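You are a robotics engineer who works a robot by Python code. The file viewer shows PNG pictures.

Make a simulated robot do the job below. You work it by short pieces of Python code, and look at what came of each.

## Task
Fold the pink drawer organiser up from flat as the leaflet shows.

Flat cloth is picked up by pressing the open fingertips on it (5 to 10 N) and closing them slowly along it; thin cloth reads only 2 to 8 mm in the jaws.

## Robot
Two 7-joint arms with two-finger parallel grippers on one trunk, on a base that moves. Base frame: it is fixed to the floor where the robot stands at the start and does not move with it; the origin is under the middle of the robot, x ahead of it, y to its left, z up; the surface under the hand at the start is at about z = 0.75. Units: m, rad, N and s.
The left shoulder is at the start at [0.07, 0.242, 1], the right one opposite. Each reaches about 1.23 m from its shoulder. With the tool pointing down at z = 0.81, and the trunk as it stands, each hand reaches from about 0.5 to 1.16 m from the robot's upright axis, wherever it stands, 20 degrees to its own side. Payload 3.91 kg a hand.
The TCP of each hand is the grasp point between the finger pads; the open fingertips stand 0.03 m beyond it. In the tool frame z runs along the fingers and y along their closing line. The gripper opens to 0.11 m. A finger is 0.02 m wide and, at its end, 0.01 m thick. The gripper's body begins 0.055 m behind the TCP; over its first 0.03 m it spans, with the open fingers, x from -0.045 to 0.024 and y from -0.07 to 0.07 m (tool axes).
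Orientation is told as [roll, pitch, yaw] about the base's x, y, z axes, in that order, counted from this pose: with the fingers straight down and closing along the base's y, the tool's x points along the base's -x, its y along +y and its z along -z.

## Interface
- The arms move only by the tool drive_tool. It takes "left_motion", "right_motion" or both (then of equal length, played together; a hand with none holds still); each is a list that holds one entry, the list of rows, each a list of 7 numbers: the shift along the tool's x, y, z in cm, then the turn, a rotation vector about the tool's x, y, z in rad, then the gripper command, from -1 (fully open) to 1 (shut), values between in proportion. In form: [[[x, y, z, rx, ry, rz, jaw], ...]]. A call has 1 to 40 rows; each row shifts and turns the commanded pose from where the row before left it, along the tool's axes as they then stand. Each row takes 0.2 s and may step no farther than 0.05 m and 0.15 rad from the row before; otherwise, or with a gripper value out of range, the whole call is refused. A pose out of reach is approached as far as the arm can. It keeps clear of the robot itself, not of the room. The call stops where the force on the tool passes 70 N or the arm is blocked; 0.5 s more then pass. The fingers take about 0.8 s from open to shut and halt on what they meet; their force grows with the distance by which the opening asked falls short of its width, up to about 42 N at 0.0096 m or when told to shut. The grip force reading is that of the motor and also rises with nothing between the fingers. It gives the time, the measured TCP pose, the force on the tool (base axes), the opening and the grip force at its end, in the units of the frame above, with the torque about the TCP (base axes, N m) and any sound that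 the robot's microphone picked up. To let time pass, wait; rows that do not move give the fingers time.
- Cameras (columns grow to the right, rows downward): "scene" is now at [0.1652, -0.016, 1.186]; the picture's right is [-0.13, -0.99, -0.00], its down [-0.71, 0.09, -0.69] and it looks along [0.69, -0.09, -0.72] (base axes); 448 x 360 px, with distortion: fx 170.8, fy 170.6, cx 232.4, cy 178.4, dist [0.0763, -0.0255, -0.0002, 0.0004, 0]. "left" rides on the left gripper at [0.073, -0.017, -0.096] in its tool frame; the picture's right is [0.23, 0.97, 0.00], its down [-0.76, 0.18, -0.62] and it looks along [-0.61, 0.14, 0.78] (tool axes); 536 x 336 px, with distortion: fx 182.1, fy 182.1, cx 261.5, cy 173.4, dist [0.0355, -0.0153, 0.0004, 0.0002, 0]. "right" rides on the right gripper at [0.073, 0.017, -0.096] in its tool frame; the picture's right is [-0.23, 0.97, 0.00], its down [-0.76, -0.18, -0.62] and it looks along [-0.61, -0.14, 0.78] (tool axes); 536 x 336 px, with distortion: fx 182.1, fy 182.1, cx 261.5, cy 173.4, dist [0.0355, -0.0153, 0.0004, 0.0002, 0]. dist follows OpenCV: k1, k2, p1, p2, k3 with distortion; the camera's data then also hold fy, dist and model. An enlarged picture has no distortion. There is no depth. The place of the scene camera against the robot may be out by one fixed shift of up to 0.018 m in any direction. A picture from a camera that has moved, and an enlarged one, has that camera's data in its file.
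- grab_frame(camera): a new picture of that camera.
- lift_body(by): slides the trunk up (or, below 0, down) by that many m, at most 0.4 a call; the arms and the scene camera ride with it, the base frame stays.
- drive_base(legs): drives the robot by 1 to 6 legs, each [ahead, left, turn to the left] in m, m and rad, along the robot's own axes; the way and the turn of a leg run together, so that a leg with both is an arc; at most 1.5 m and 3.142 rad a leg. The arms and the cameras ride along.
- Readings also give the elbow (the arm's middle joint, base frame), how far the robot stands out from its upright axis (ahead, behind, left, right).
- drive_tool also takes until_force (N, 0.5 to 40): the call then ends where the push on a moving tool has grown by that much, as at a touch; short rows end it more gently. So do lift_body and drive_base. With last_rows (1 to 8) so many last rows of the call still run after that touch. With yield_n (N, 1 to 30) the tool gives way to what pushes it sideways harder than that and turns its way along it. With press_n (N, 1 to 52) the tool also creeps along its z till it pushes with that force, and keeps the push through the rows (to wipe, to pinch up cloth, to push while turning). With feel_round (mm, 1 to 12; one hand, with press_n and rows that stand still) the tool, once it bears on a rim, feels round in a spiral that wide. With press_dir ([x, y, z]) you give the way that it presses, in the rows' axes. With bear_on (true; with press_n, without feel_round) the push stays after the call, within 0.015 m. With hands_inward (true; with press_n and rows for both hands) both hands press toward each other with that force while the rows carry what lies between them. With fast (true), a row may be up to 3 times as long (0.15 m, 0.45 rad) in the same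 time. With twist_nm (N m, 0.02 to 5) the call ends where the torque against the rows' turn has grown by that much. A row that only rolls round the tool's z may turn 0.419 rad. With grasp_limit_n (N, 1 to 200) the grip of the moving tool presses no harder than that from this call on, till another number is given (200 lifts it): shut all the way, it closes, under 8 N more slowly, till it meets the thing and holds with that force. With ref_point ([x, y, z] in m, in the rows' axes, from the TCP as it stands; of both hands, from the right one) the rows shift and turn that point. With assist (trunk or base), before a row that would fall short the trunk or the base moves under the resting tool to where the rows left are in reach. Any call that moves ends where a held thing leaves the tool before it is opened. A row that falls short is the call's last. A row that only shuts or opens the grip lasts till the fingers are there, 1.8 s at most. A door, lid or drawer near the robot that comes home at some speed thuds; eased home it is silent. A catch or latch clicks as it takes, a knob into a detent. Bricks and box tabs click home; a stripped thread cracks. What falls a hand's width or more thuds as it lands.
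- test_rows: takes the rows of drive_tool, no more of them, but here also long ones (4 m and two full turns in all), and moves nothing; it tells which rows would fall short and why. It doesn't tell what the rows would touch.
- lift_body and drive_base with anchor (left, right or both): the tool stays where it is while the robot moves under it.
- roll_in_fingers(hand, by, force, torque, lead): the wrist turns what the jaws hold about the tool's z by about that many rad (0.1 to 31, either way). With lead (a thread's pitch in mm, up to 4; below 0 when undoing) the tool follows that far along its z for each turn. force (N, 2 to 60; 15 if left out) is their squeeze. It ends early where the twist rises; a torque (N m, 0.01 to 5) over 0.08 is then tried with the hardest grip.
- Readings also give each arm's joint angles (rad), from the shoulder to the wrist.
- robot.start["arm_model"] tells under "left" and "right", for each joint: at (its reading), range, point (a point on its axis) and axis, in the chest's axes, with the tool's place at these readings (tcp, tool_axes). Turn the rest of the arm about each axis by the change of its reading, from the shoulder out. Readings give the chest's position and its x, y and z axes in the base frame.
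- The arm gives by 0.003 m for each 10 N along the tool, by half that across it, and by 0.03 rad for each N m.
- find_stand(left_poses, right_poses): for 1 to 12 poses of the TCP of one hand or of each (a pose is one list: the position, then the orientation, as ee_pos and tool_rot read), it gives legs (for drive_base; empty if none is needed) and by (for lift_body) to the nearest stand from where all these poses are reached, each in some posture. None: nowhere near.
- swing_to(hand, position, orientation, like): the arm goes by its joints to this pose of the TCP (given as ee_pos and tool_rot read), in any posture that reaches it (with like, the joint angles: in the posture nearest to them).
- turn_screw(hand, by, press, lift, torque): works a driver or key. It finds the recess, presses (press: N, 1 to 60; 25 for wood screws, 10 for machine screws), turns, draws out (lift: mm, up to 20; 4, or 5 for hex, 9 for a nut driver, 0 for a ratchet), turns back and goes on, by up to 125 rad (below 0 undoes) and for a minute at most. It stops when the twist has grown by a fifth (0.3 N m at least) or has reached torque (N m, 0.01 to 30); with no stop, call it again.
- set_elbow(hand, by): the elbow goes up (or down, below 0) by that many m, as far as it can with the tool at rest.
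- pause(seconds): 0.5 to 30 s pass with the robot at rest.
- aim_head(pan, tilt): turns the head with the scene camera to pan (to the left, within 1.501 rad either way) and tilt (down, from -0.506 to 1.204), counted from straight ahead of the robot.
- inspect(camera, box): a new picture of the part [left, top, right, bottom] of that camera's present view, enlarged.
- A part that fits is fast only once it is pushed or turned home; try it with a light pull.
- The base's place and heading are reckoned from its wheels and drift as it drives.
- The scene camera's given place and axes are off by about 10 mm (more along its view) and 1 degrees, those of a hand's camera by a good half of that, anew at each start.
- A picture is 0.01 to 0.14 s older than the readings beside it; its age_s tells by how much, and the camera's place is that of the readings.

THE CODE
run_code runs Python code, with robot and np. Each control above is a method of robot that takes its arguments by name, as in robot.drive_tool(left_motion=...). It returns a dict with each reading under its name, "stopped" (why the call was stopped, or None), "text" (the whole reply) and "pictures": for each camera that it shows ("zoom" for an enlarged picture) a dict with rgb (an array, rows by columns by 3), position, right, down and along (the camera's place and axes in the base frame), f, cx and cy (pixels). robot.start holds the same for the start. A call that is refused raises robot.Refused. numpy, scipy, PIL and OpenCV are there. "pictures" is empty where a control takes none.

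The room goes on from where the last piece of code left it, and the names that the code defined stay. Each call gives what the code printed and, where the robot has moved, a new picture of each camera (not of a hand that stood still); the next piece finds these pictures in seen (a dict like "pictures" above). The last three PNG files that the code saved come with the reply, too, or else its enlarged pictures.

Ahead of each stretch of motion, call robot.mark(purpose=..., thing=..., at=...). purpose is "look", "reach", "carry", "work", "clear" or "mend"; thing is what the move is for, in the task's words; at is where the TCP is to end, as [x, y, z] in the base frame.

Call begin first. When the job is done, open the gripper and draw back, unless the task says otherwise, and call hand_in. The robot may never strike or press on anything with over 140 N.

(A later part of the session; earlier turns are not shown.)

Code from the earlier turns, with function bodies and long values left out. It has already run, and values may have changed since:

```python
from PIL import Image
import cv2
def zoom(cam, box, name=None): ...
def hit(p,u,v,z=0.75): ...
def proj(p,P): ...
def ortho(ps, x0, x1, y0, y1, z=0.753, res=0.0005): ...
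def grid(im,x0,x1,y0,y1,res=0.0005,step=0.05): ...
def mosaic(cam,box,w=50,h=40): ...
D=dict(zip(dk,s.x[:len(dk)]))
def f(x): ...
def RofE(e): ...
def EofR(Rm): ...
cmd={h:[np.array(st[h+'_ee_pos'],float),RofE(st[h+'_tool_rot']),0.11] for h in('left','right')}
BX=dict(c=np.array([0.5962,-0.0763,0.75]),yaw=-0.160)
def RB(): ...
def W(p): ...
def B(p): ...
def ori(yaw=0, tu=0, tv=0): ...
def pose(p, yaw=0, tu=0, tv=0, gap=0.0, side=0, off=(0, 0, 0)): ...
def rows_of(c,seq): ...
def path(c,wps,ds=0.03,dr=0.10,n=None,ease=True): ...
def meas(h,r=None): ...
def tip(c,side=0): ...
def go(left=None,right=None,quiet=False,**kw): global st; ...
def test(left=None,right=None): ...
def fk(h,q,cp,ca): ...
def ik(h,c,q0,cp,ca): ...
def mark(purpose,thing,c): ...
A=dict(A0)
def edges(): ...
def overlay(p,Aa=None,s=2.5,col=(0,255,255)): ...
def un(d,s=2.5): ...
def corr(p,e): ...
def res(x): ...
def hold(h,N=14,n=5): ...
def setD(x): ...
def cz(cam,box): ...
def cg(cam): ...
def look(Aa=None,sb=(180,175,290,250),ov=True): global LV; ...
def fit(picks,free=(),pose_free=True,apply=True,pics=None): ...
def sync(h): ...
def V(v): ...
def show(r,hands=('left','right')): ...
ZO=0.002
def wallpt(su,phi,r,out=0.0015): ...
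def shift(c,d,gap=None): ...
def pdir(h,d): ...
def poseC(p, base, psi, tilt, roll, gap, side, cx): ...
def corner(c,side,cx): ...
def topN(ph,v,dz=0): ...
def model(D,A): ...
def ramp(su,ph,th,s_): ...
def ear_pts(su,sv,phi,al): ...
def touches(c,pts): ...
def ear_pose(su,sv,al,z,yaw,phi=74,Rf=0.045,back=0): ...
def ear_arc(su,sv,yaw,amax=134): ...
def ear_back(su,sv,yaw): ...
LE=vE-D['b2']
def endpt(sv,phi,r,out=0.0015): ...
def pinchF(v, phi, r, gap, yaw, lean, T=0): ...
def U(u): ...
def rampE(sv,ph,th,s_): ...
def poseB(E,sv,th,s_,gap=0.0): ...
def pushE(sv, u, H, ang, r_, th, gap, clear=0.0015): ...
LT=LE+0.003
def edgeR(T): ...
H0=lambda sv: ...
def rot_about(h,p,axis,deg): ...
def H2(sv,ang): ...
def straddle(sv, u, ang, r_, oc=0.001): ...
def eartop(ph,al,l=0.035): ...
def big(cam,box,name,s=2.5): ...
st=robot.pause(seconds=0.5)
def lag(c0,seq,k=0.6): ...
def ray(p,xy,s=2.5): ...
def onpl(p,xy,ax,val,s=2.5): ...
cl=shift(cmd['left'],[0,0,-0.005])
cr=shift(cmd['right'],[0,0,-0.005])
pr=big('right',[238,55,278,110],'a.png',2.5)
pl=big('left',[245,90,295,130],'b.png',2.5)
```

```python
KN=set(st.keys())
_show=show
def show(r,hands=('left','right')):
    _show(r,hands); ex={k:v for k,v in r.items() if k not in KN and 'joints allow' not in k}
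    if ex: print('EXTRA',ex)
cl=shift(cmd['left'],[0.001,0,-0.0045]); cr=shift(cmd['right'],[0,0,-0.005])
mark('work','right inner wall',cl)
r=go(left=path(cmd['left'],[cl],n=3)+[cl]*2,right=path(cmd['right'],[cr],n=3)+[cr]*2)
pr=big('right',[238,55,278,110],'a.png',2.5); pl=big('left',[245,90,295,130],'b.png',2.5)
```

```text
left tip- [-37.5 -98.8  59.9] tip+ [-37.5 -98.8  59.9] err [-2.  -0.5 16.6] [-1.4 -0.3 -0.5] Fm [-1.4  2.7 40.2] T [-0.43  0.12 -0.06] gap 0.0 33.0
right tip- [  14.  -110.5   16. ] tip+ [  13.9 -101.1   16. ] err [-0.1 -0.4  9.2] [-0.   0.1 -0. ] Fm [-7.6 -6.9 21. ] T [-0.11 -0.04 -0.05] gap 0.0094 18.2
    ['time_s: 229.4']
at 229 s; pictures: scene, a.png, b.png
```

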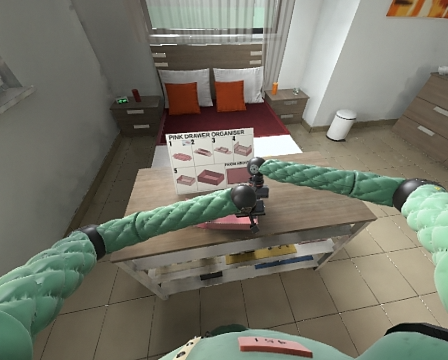

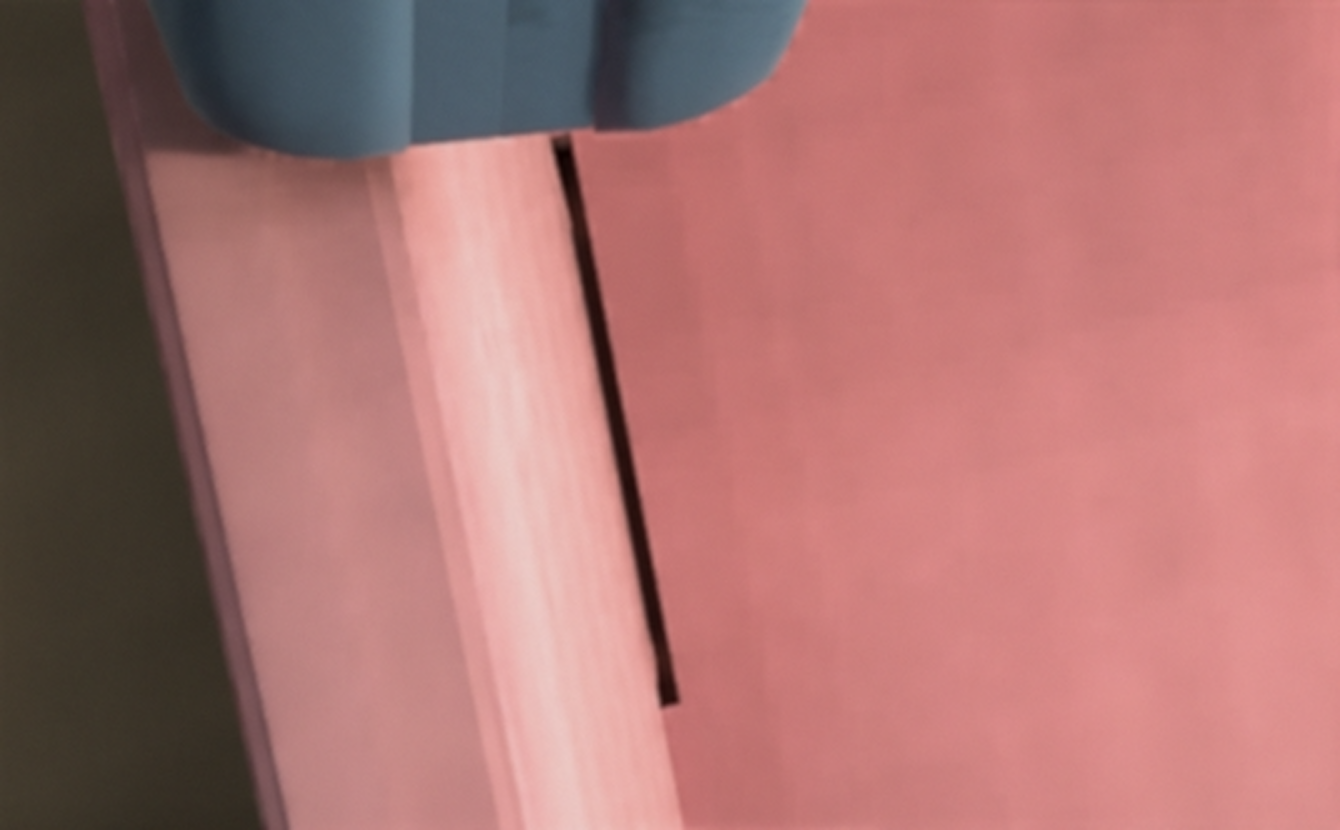

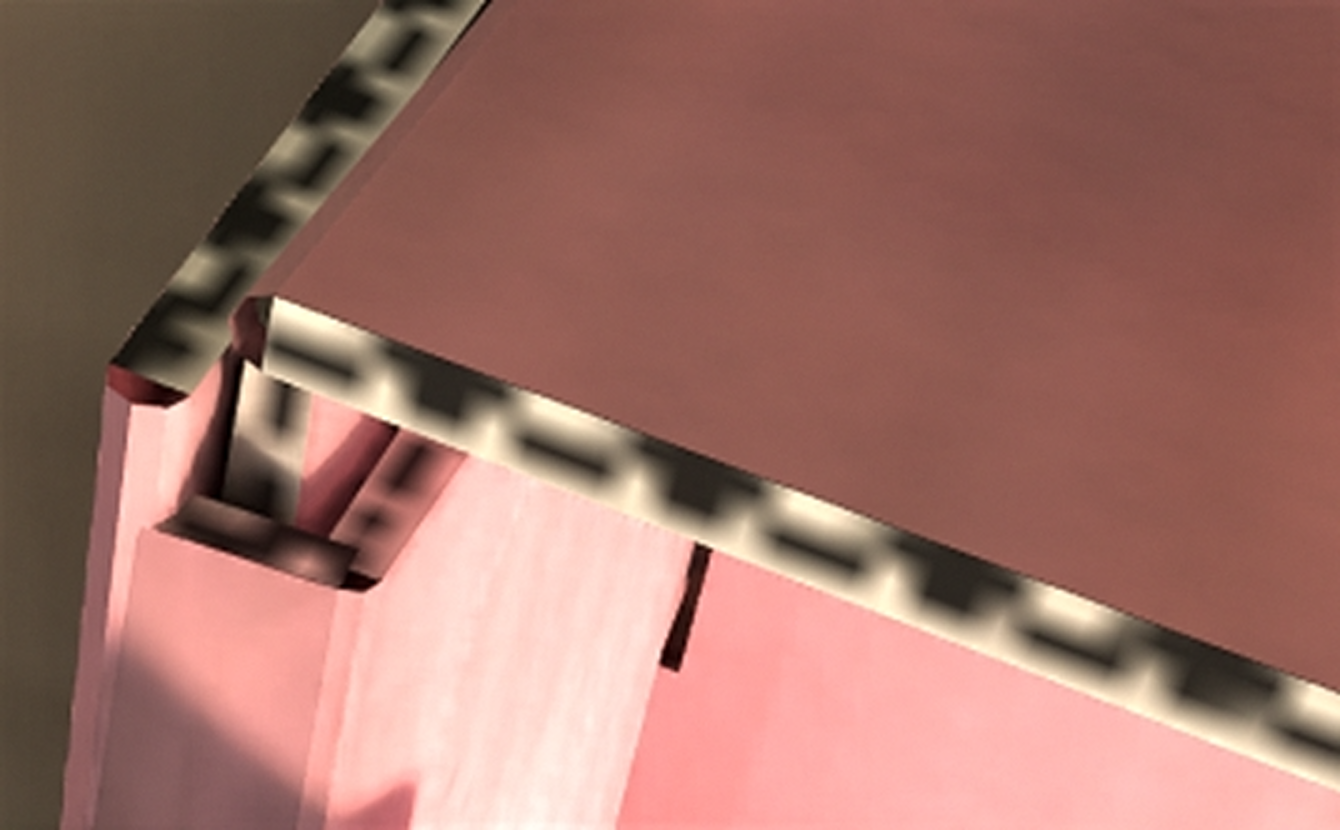

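```python
cr1=shift(cmd['right'],[0,0,0.009]); cr=shift(cr1,[0,0.002,0],0.018)
cl=shift(cmd['left'],[-0.001,0.002,0.024])
mark('clear','right inner wall',cl)
R_=path(cmd['right'],[cr1],n=2)+path(cr1,[cr],n=2)+[cr]*2
L_=[cmd['left']]*4+path(cmd['left'],[cl],n=4)+[cl]
r=go(left=L_,right=R_)
pr=big('right',[215,40,310,150],'a.png',2.5); pl=big('left',[235,80,305,150],'b.png',2.5)
```

```text
left tip- [-35.7 -95.   67.6] tip+ [-35.7 -95.   67.6] err [0.9 0.7 0.5] [-0.2 -0.1 -0.3] F [-0.3 -0.6 -0.3] T [-0.    0.02  0.01] gap 0.0 32.7
right tip- [  14.3 -111.7   15.5] tip+ [ 14.2 -93.4  15.5] err [ 0.2  0.8 -0.3] [-0.   0.1  0. ] F [-0.5  0.8  0.6] T [0.02 0.01 0.01] gap 0.0183 0.1
    ['time_s: 232.0']
at 232 s; pictures: scene, right, left, a.png, b.png
```

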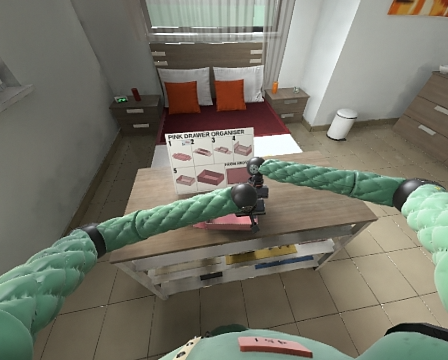

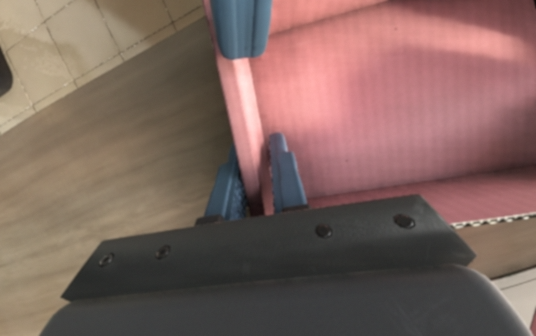

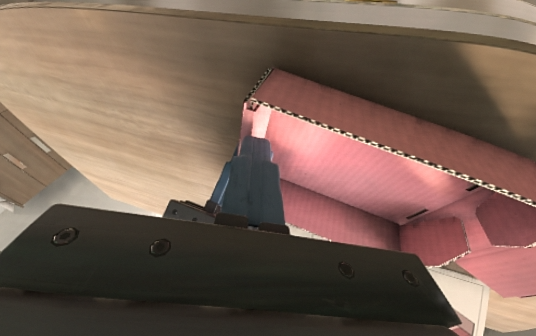

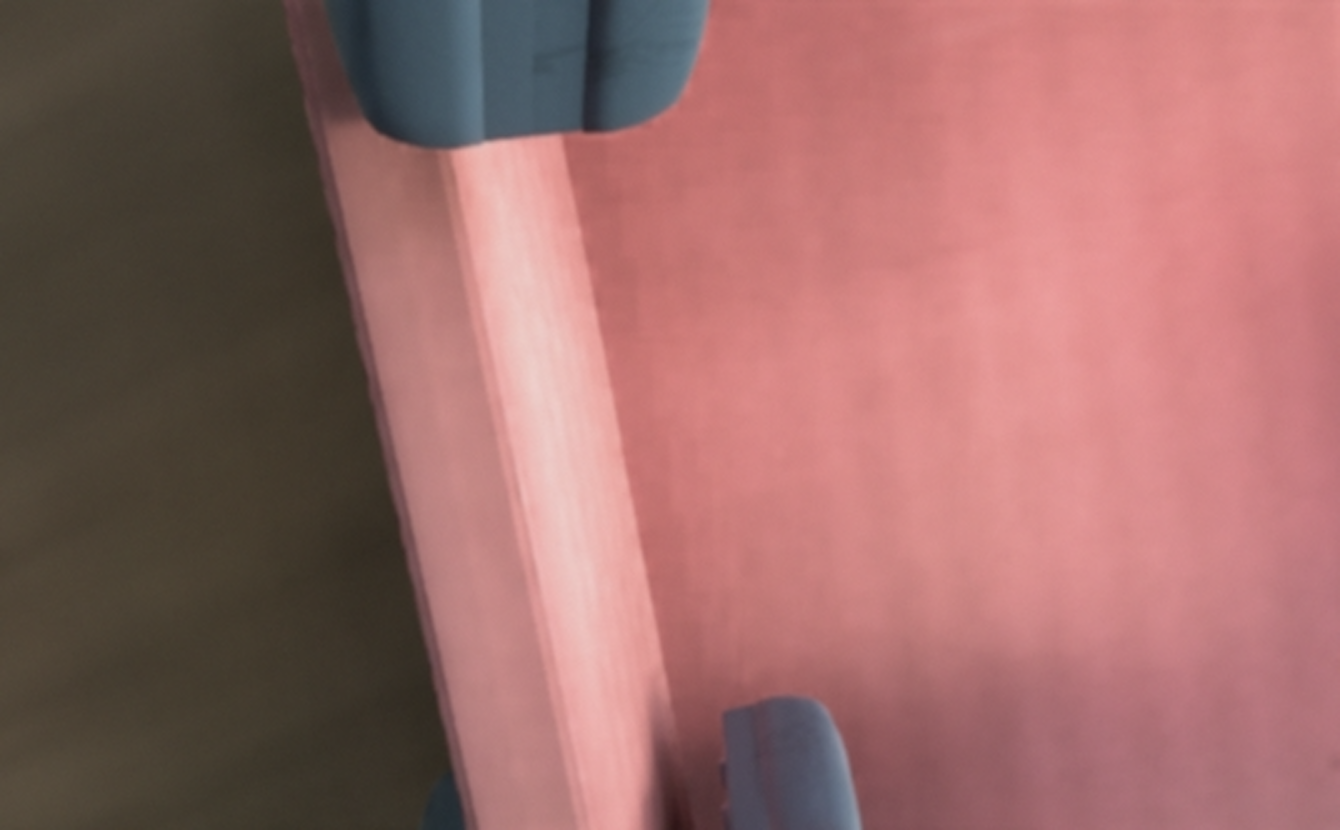

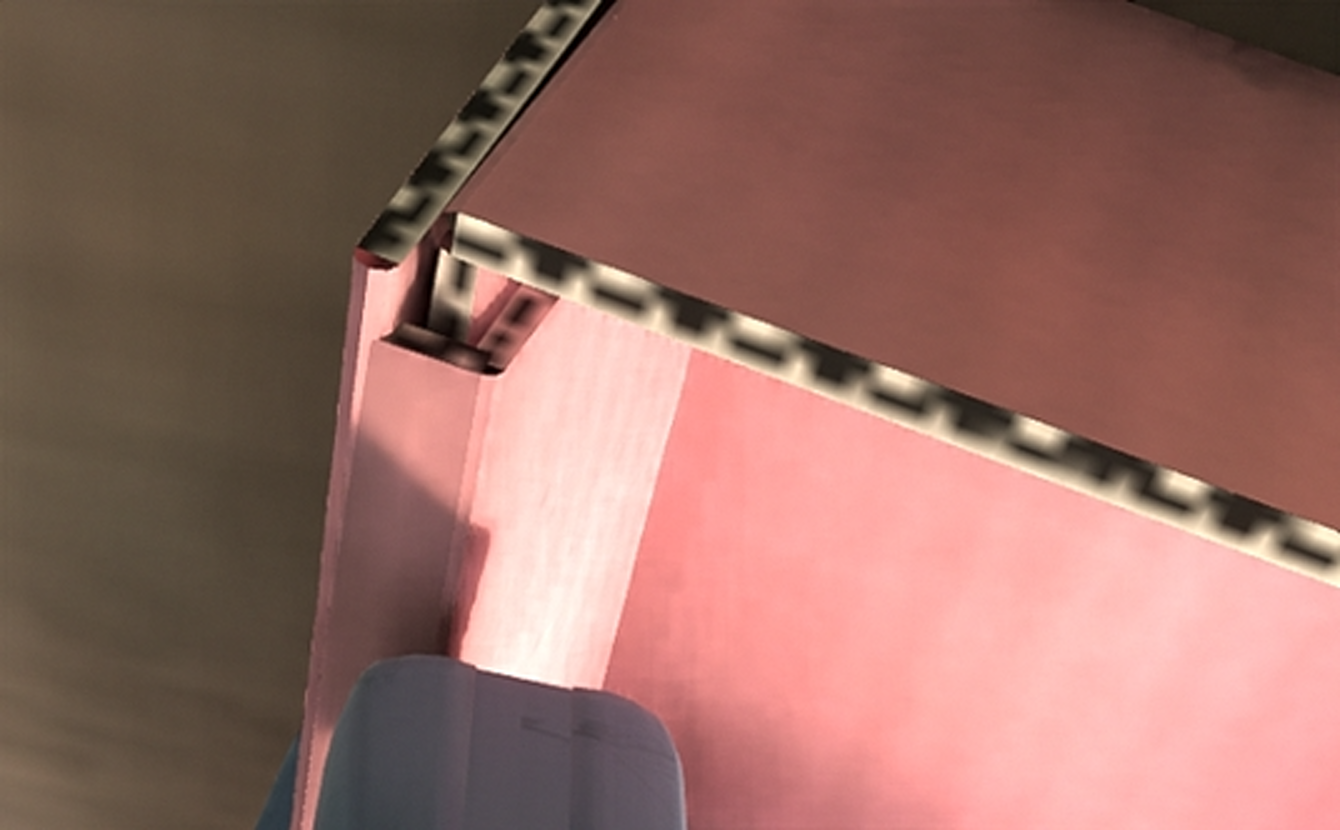

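```python
print('bottom edge R',np.round(onpl(pr,(563,135),2,0.005)*1000,1),np.round(onpl(pr,(651,600),2,0.005)*1000,1))
print('bottom edge L',np.round(onpl(pl,(690,350),2,0.005)*1000,1),np.round(onpl(pl,(606,688),2,0.005)*1000,1))
for n,xy,u in [('strip top outer',(372,341),-0.0632),('strip top inner',(480,374),-0.0632),('end top out',(354,248),-0.067)]:
    print(n,np.round(onpl(pl,xy,0,u)*1000,1))
A.update(R1=92,R2=88,N=88,F=88)
look(sb=(160,165,290,250))
print(LE,LT,ZO)
```

```text
bottom edge R [-50.2 -97.    5. ] [ -4.5 -97.5   5. ]
bottom edge L [-27.8 -99.    5. ] [ 10.  -98.6   5. ]
strip top outer [ -63.2 -106.6   66.8]
strip top inner [ -63.2 -100.8   66.3]
end top out [ -67.  -108.7   65.3]
0.12042117141334616 0.12342117141334616 0.002
at 232 s; pictures: a.png, b.png, c.png
```

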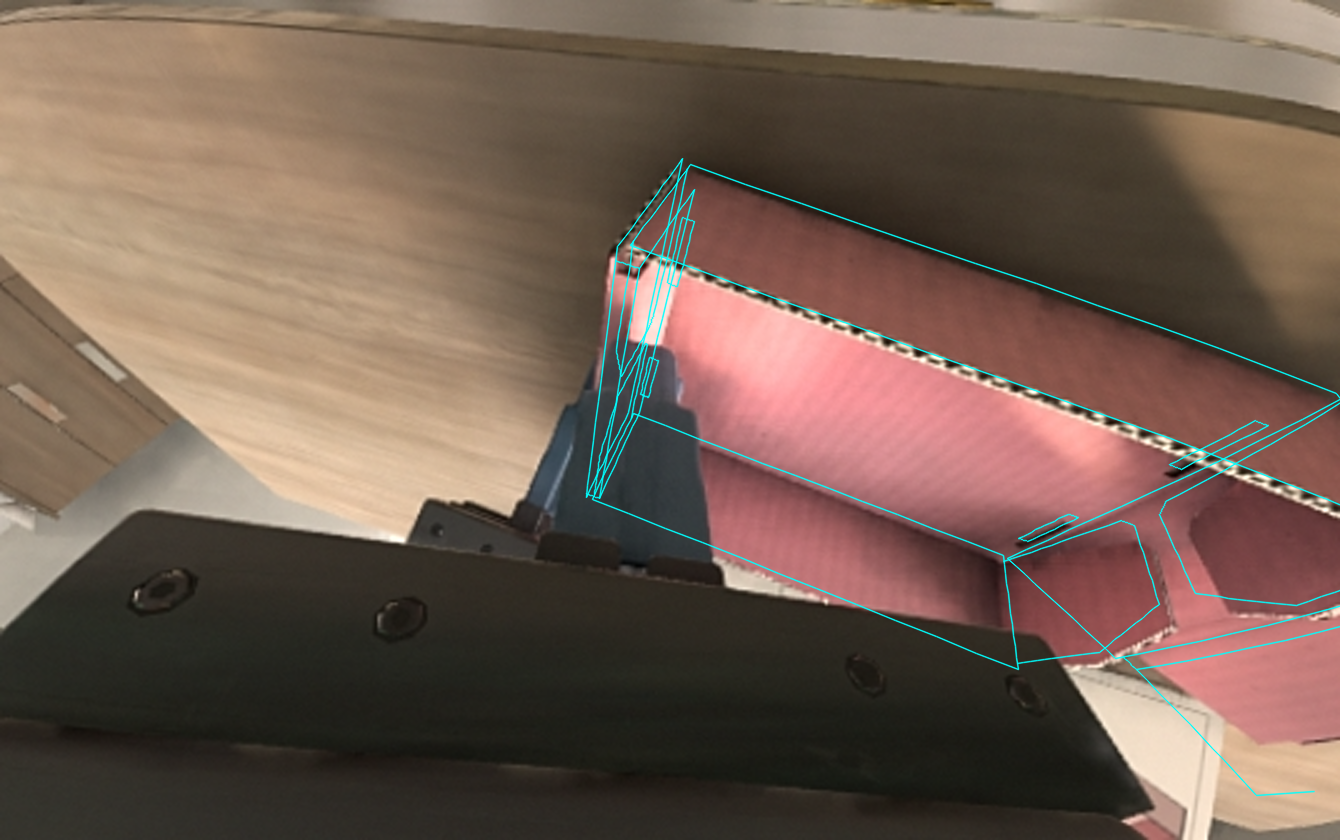

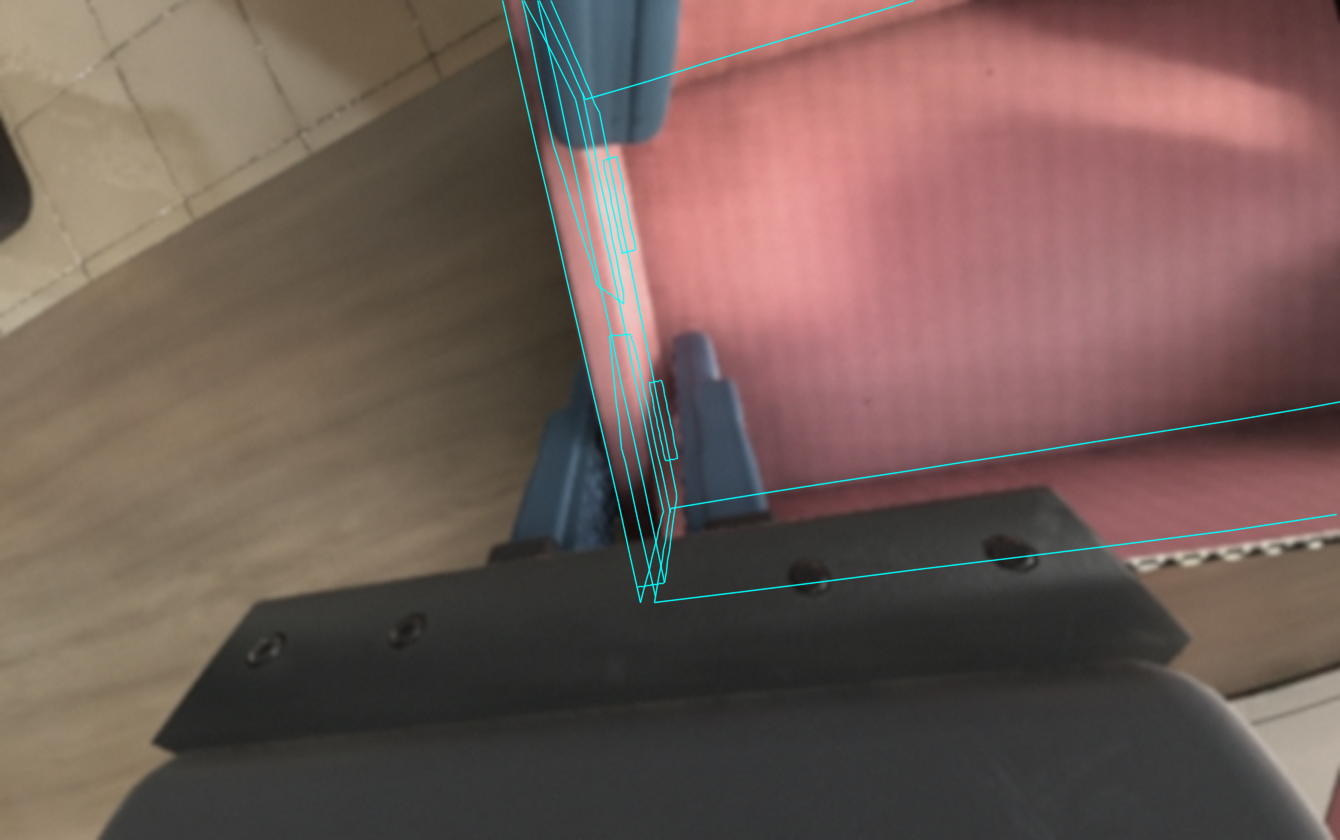

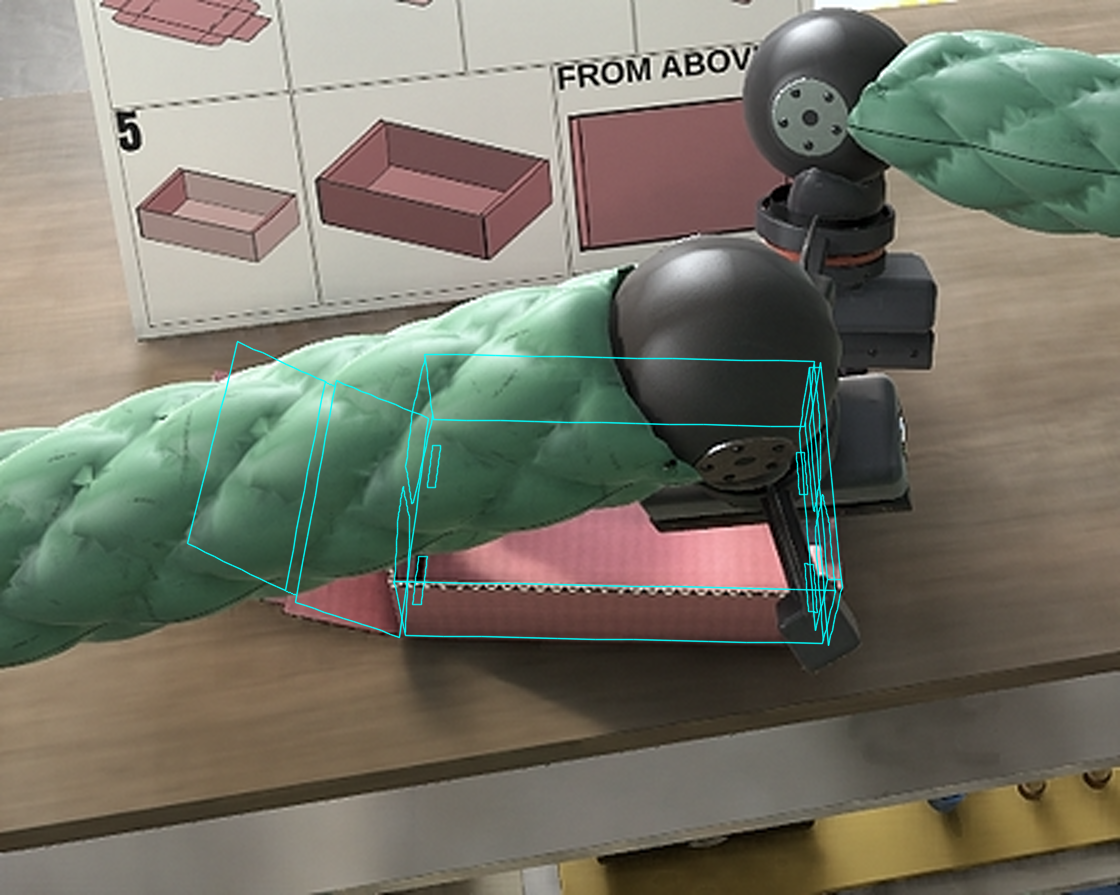

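```python
P=model(D,A)
print({k:np.round(v*1000).tolist() for k,v in P.items() if v[1]>0})
pz=big('left',[380,160,536,336],'a.png',2.5)
A2=dict(A); A2.update(L=24,NL=76,FL=76)
Image.fromarray(overlay(pz,A2)).save('b.png')
```

```text
{'NLc': [-66.0, 105.0, 0.0], 'NLw': [-68.0, 105.0, 57.0], 'NLe0': [-68.0, 105.0, 55.0], 'NLe1': [-31.0, 108.0, 56.0], 'NLe2': [-6.0, 110.0, 43.0], 'NLe3': [-5.0, 110.0, 10.0], 'NLe4': [-9.0, 109.0, 6.0], 'NLe5': [-66.0, 105.0, 4.0], 'NLh': [-67.0, 108.0, 0.0], 'NLt': [-67.0, 156.0, 34.0], 'NLs': [-63.0, 156.0, 34.0], 'NLs2': [-63.0, 161.0, 38.0], 'NLi': [-60.0, 202.0, 75.0], 'NLo0': [-49.0, 104.0, 0.0], 'NLo1': [-49.0, 99.0, 0.0], 'NLo2': [-21.0, 99.0, 0.0], 'NLo3': [-21.0, 104.0, 0.0], 'FLc': [66.0, 105.0, 0.0], 'FLw': [68.0, 105.0, 57.0], 'FLe0': [68.0, 105.0, 55.0], 'FLe1': [31.0, 108.0, 56.0], 'FLe2': [6.0, 110.0, 43.0], 'FLe3': [5.0, 110.0, 10.0], 'FLe4': [9.0, 109.0, 6.0], 'FLe5': [66.0, 105.0, 4.0], 'FLh': [67.0, 108.0, 0.0], 'FLt': [67.0, 156.0, 34.0], 'FLs': [63.0, 156.0, 34.0], 'FLs2': [63.0, 161.0, 38.0], 'FLi': [60.0, 202.0, 75.0], 'FLo0': [49.0, 104.0, 0.0], 'FLo1': [49.0, 99.0, 0.0], 'FLo2': [21.0, 99.0, 0.0], 'FLo3': [21.0, 104.0, 0.0]}
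at 232 s; pictures: a.png, b.png
```

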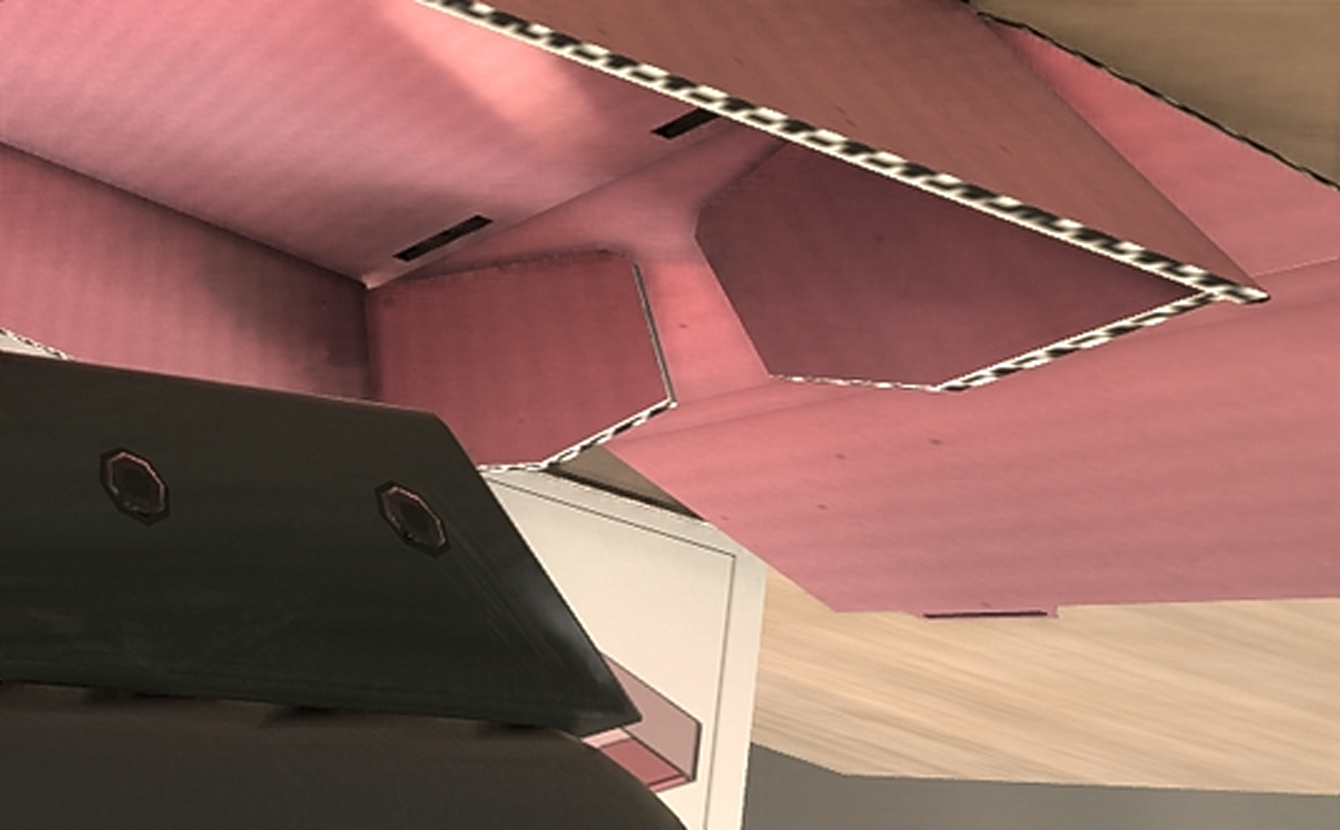

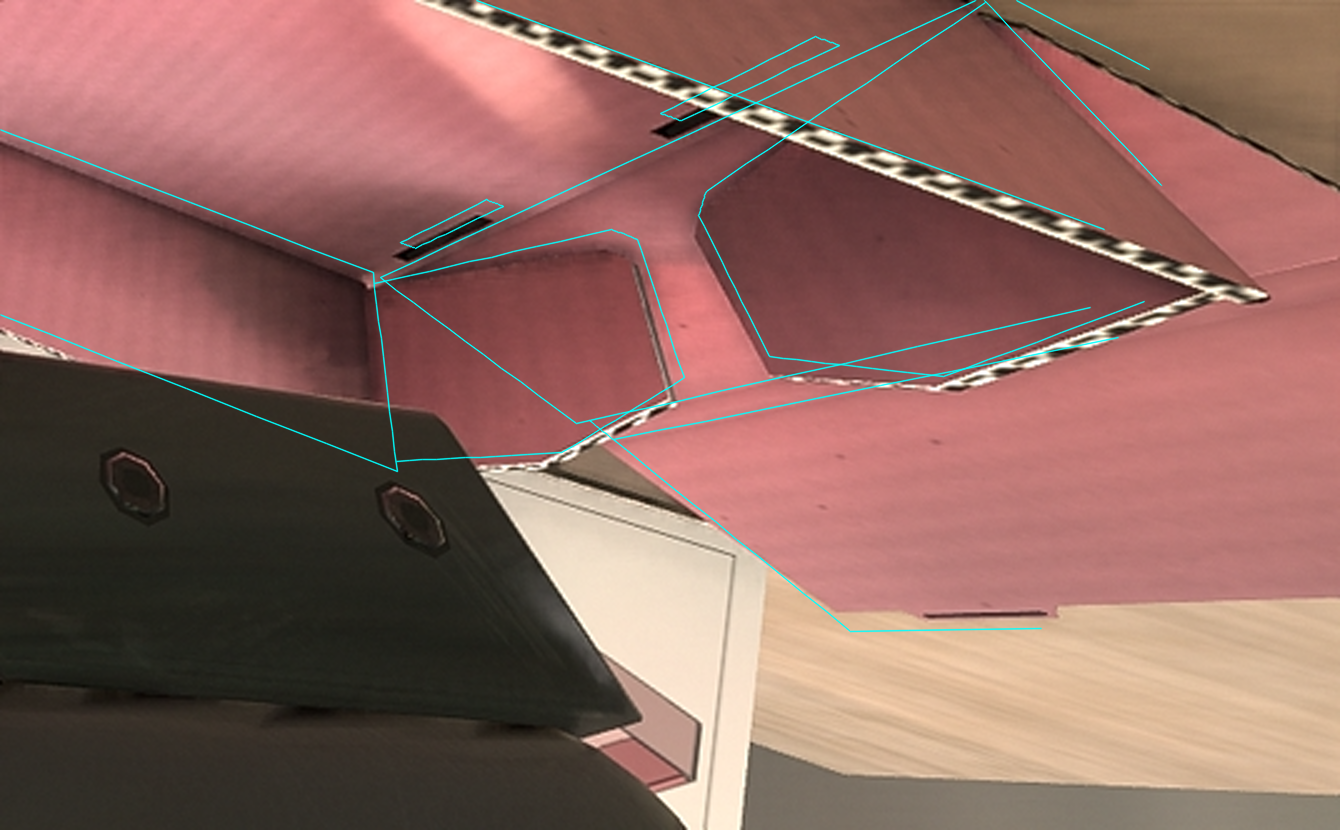

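```python
A.update(L=23,NL=76,FL=76,L1=3,L2=3)
uL=0.010
c0=cmd['left']
w1=pose([-0.04,-0.04,0.088],0,15,-17); w2=pose([-0.025,0.10,0.095],0,9,-25); w3=pose([0.002,0.225,0.085],0,2,-35); w4=pose([uL,0.252,0.052],0,0,-38)
L_=path(c0,[w1,w2,w3,w4],ds=0.035)
cr1=shift(cmd['right'],[0,-0.0016,0],0.003); cr2=shift(cr1,[0,0,-0.004])
R_=[cmd['right']]+path(cmd['right'],[cr1],n=3)+[cr1]*2+path(cr1,[cr2],n=3)
r=test(left=L_,right=R_)
if 'every row is in reach' in r['text']:
    mark('reach','left end wall',w4); go(left=L_,right=R_); look(sb=(160,165,290,250))
```

```text
every row is in reach
left tip- [ 12.9 251.8  50.8] tip+ [ 12.9 251.8  50.8] err [ 2.9 -0.2 -1.2] [-0.1 -0.2 -0.2] F [-0.2 -0.2 -0.4] T [-0.04  0.    0.  ] gap 0.0 32.1
right tip- [  15.5 -108.9   15.3] tip+ [ 15.4 -99.6  15.3] err [1.4 0.8 3.5] [-0.1  0.1  0. ] F [-2.4 -3.4  9.4] T [-0.07 -0.   -0.04] gap 0.0093 25.0
    ['time_s: 235.6']
at 236 s; pictures: scene, right, left, a.png, b.png, c.png
```

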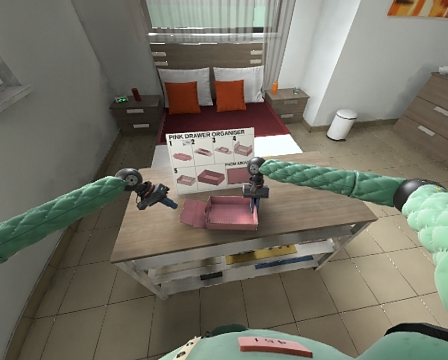

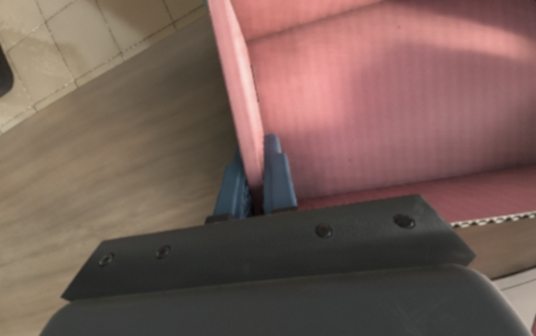

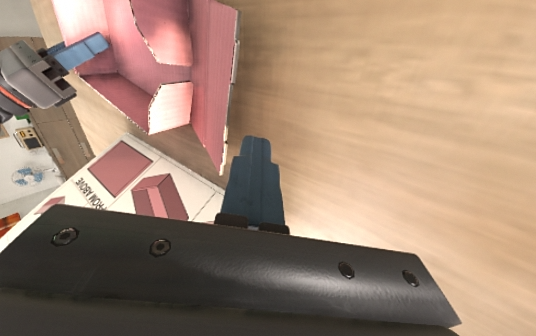

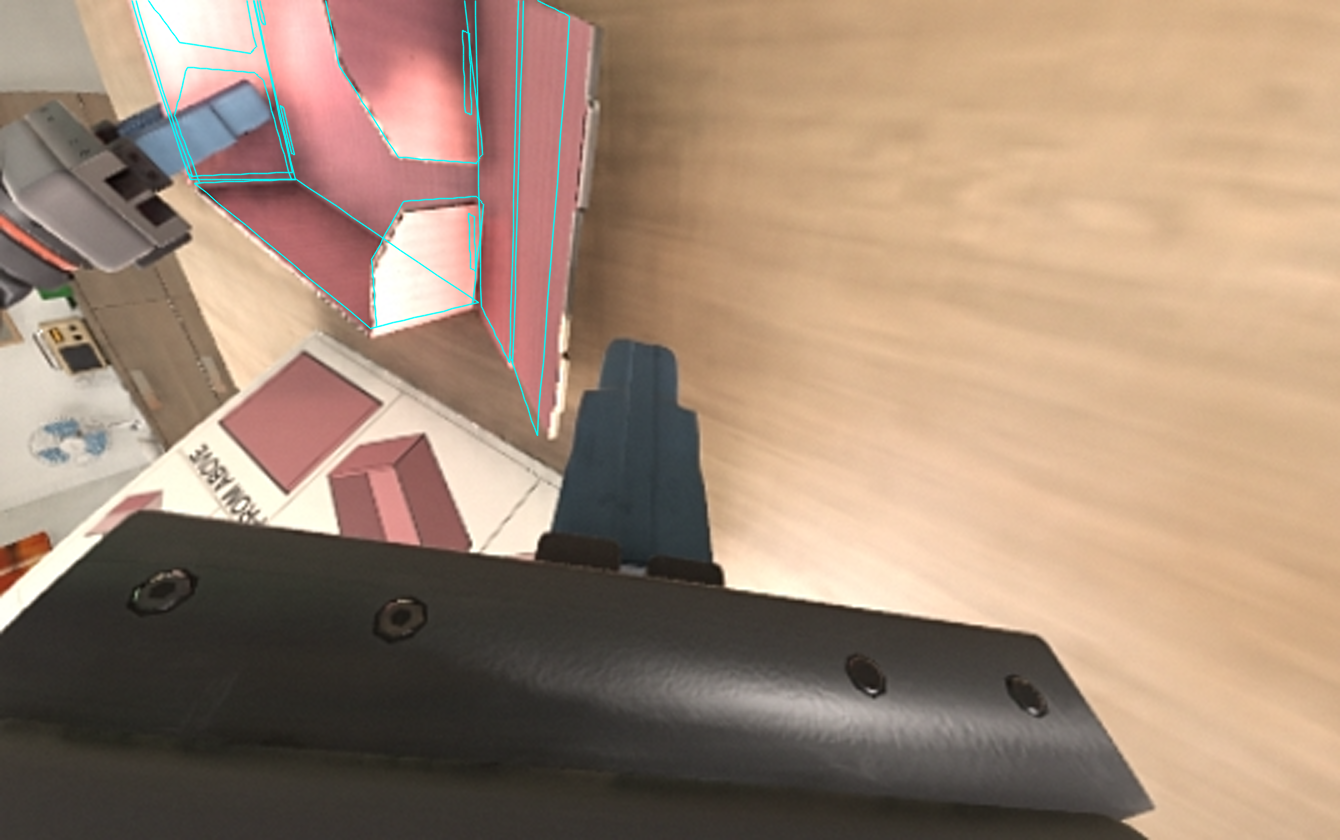

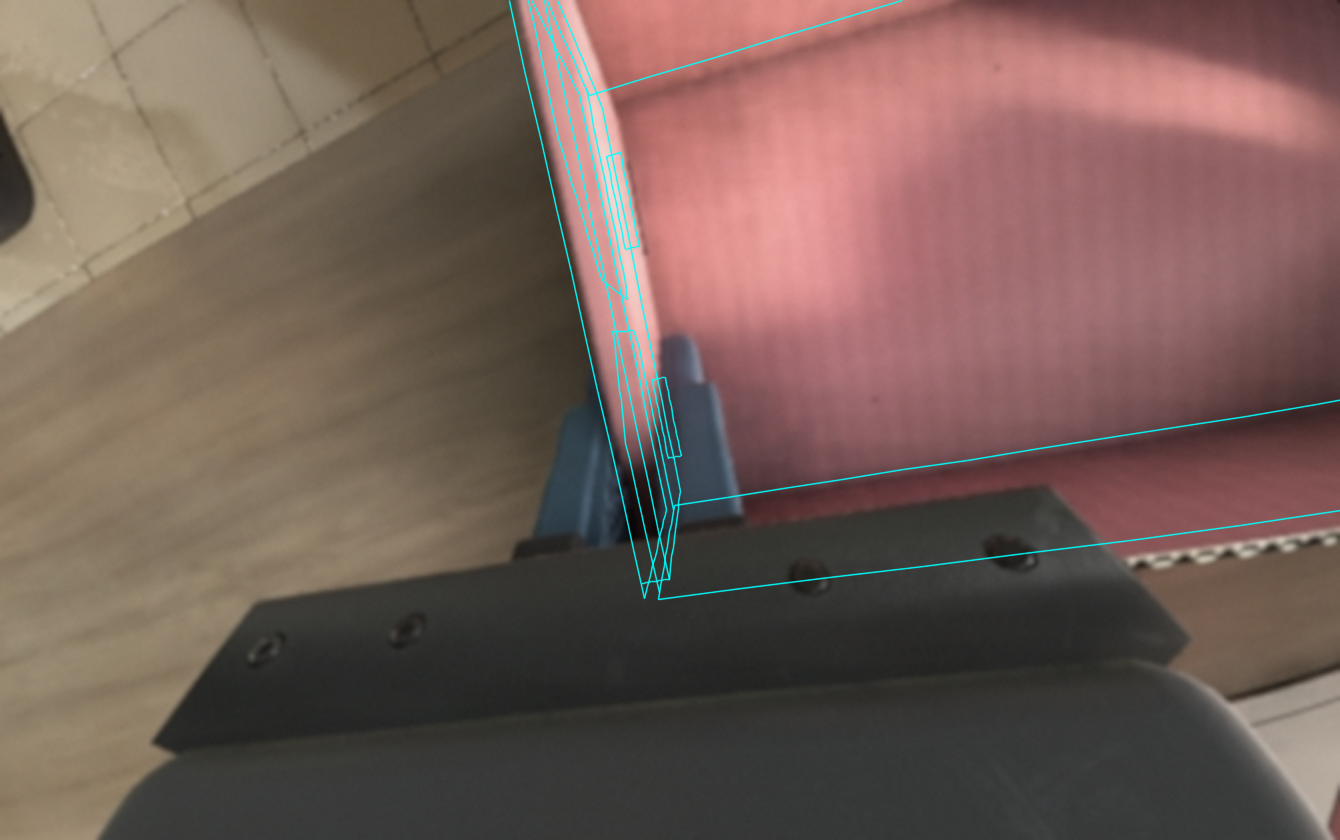

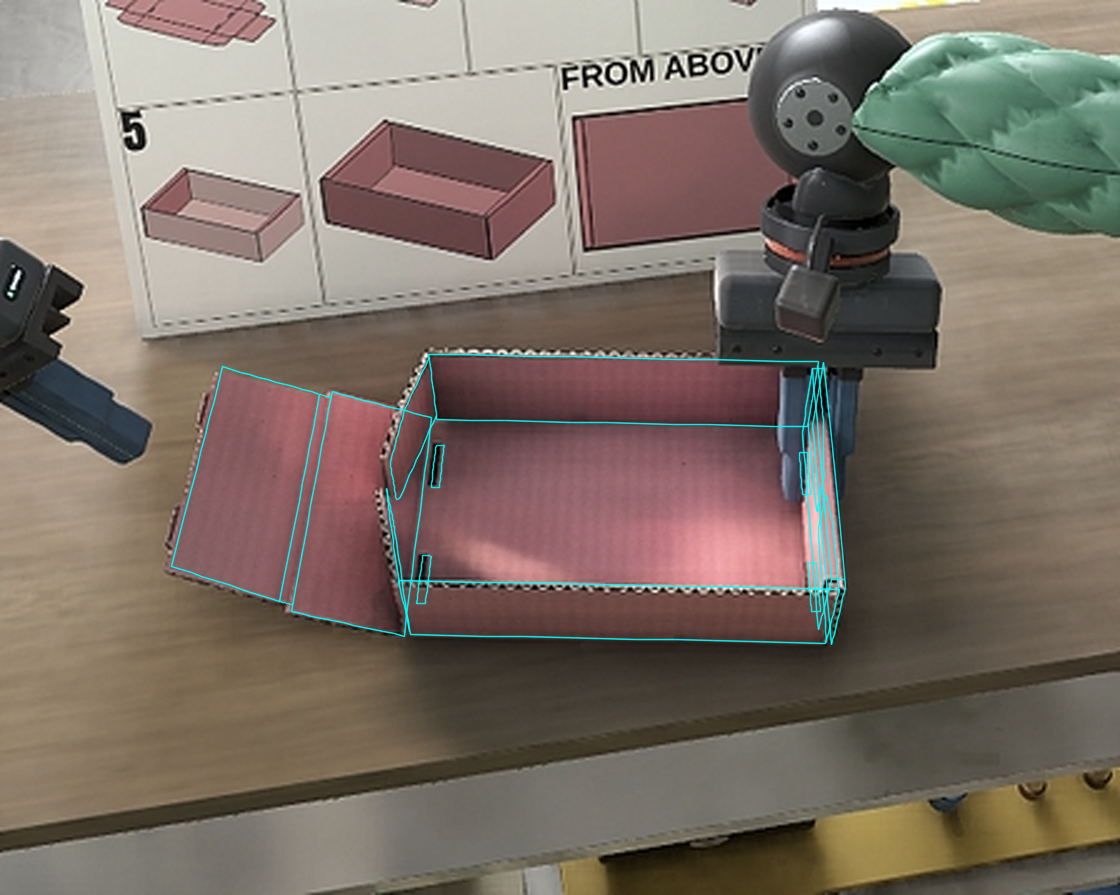

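```python
BX['c']=BX['c']+RB()@np.array([0.0005,0.0012,0])
A.update(L2=1.5,L1=1.5)
fit({'scene':{'NLi':(166,571),'FLi':(217,367),'NLt':(286,613),'FLt':(328,391)},'left':{'NLi':(598,26),'FLi':(552,437),'FLt':(513,367)}},free=['L','L1'],pose_free=False)
P=model(D,A); print(P['NLi'],P['NLt'])
for ph,th,s_ in((23,42,.024),(33,40,.028),(44,37,.030),(54,33,.030)):
    c=poseB(U(uL)+endpt(1,ph,LE),1,th,s_); print(ph,np.round(tip(c)*1000,1),np.round(B(c[0]+c[1]@[0,0.01,0.03])*1000,1),np.round(B(c[0]+c[1]@[0,0.07,-0.055])*1000,1))
ps=big('scene',[195,200,225,232],'a.png',2.5); pr0=big('right',[190,0,290,140],'b.png',2.5); big('left',[110,0,250,150],'c.png',2.5);
```

```text
shift mm [0. 0.] dyaw 0.0 {'L': 23.1, 'L1': 0.2} res [ 0.4 -0.1  0.3  1.2  0.7 -0.4  0.5  0.3 -0.5  0.5  0.3 -0.7  0.1 -1.4]
[-0.06035112  0.21826865  0.04870366] [-0.06702262  0.16193543  0.0228955 ]
23 [ 10.  213.9  22. ] [ 10.  221.4  15.3] [ 10.  322.8  38.3]
33 [ 10.  202.7  37.4] [ 10.  210.3  31. ] [ 10.  310.9  57.5]
44 [ 10.  188.9  53.7] [ 10.  196.9  47.7] [ 10.  296.   79.4]
54 [ 10.  175.5  67.3] [ 10.  183.9  61.8] [ 10.  280.5 100.4]
at 236 s; pictures: a.png, b.png, c.png
```

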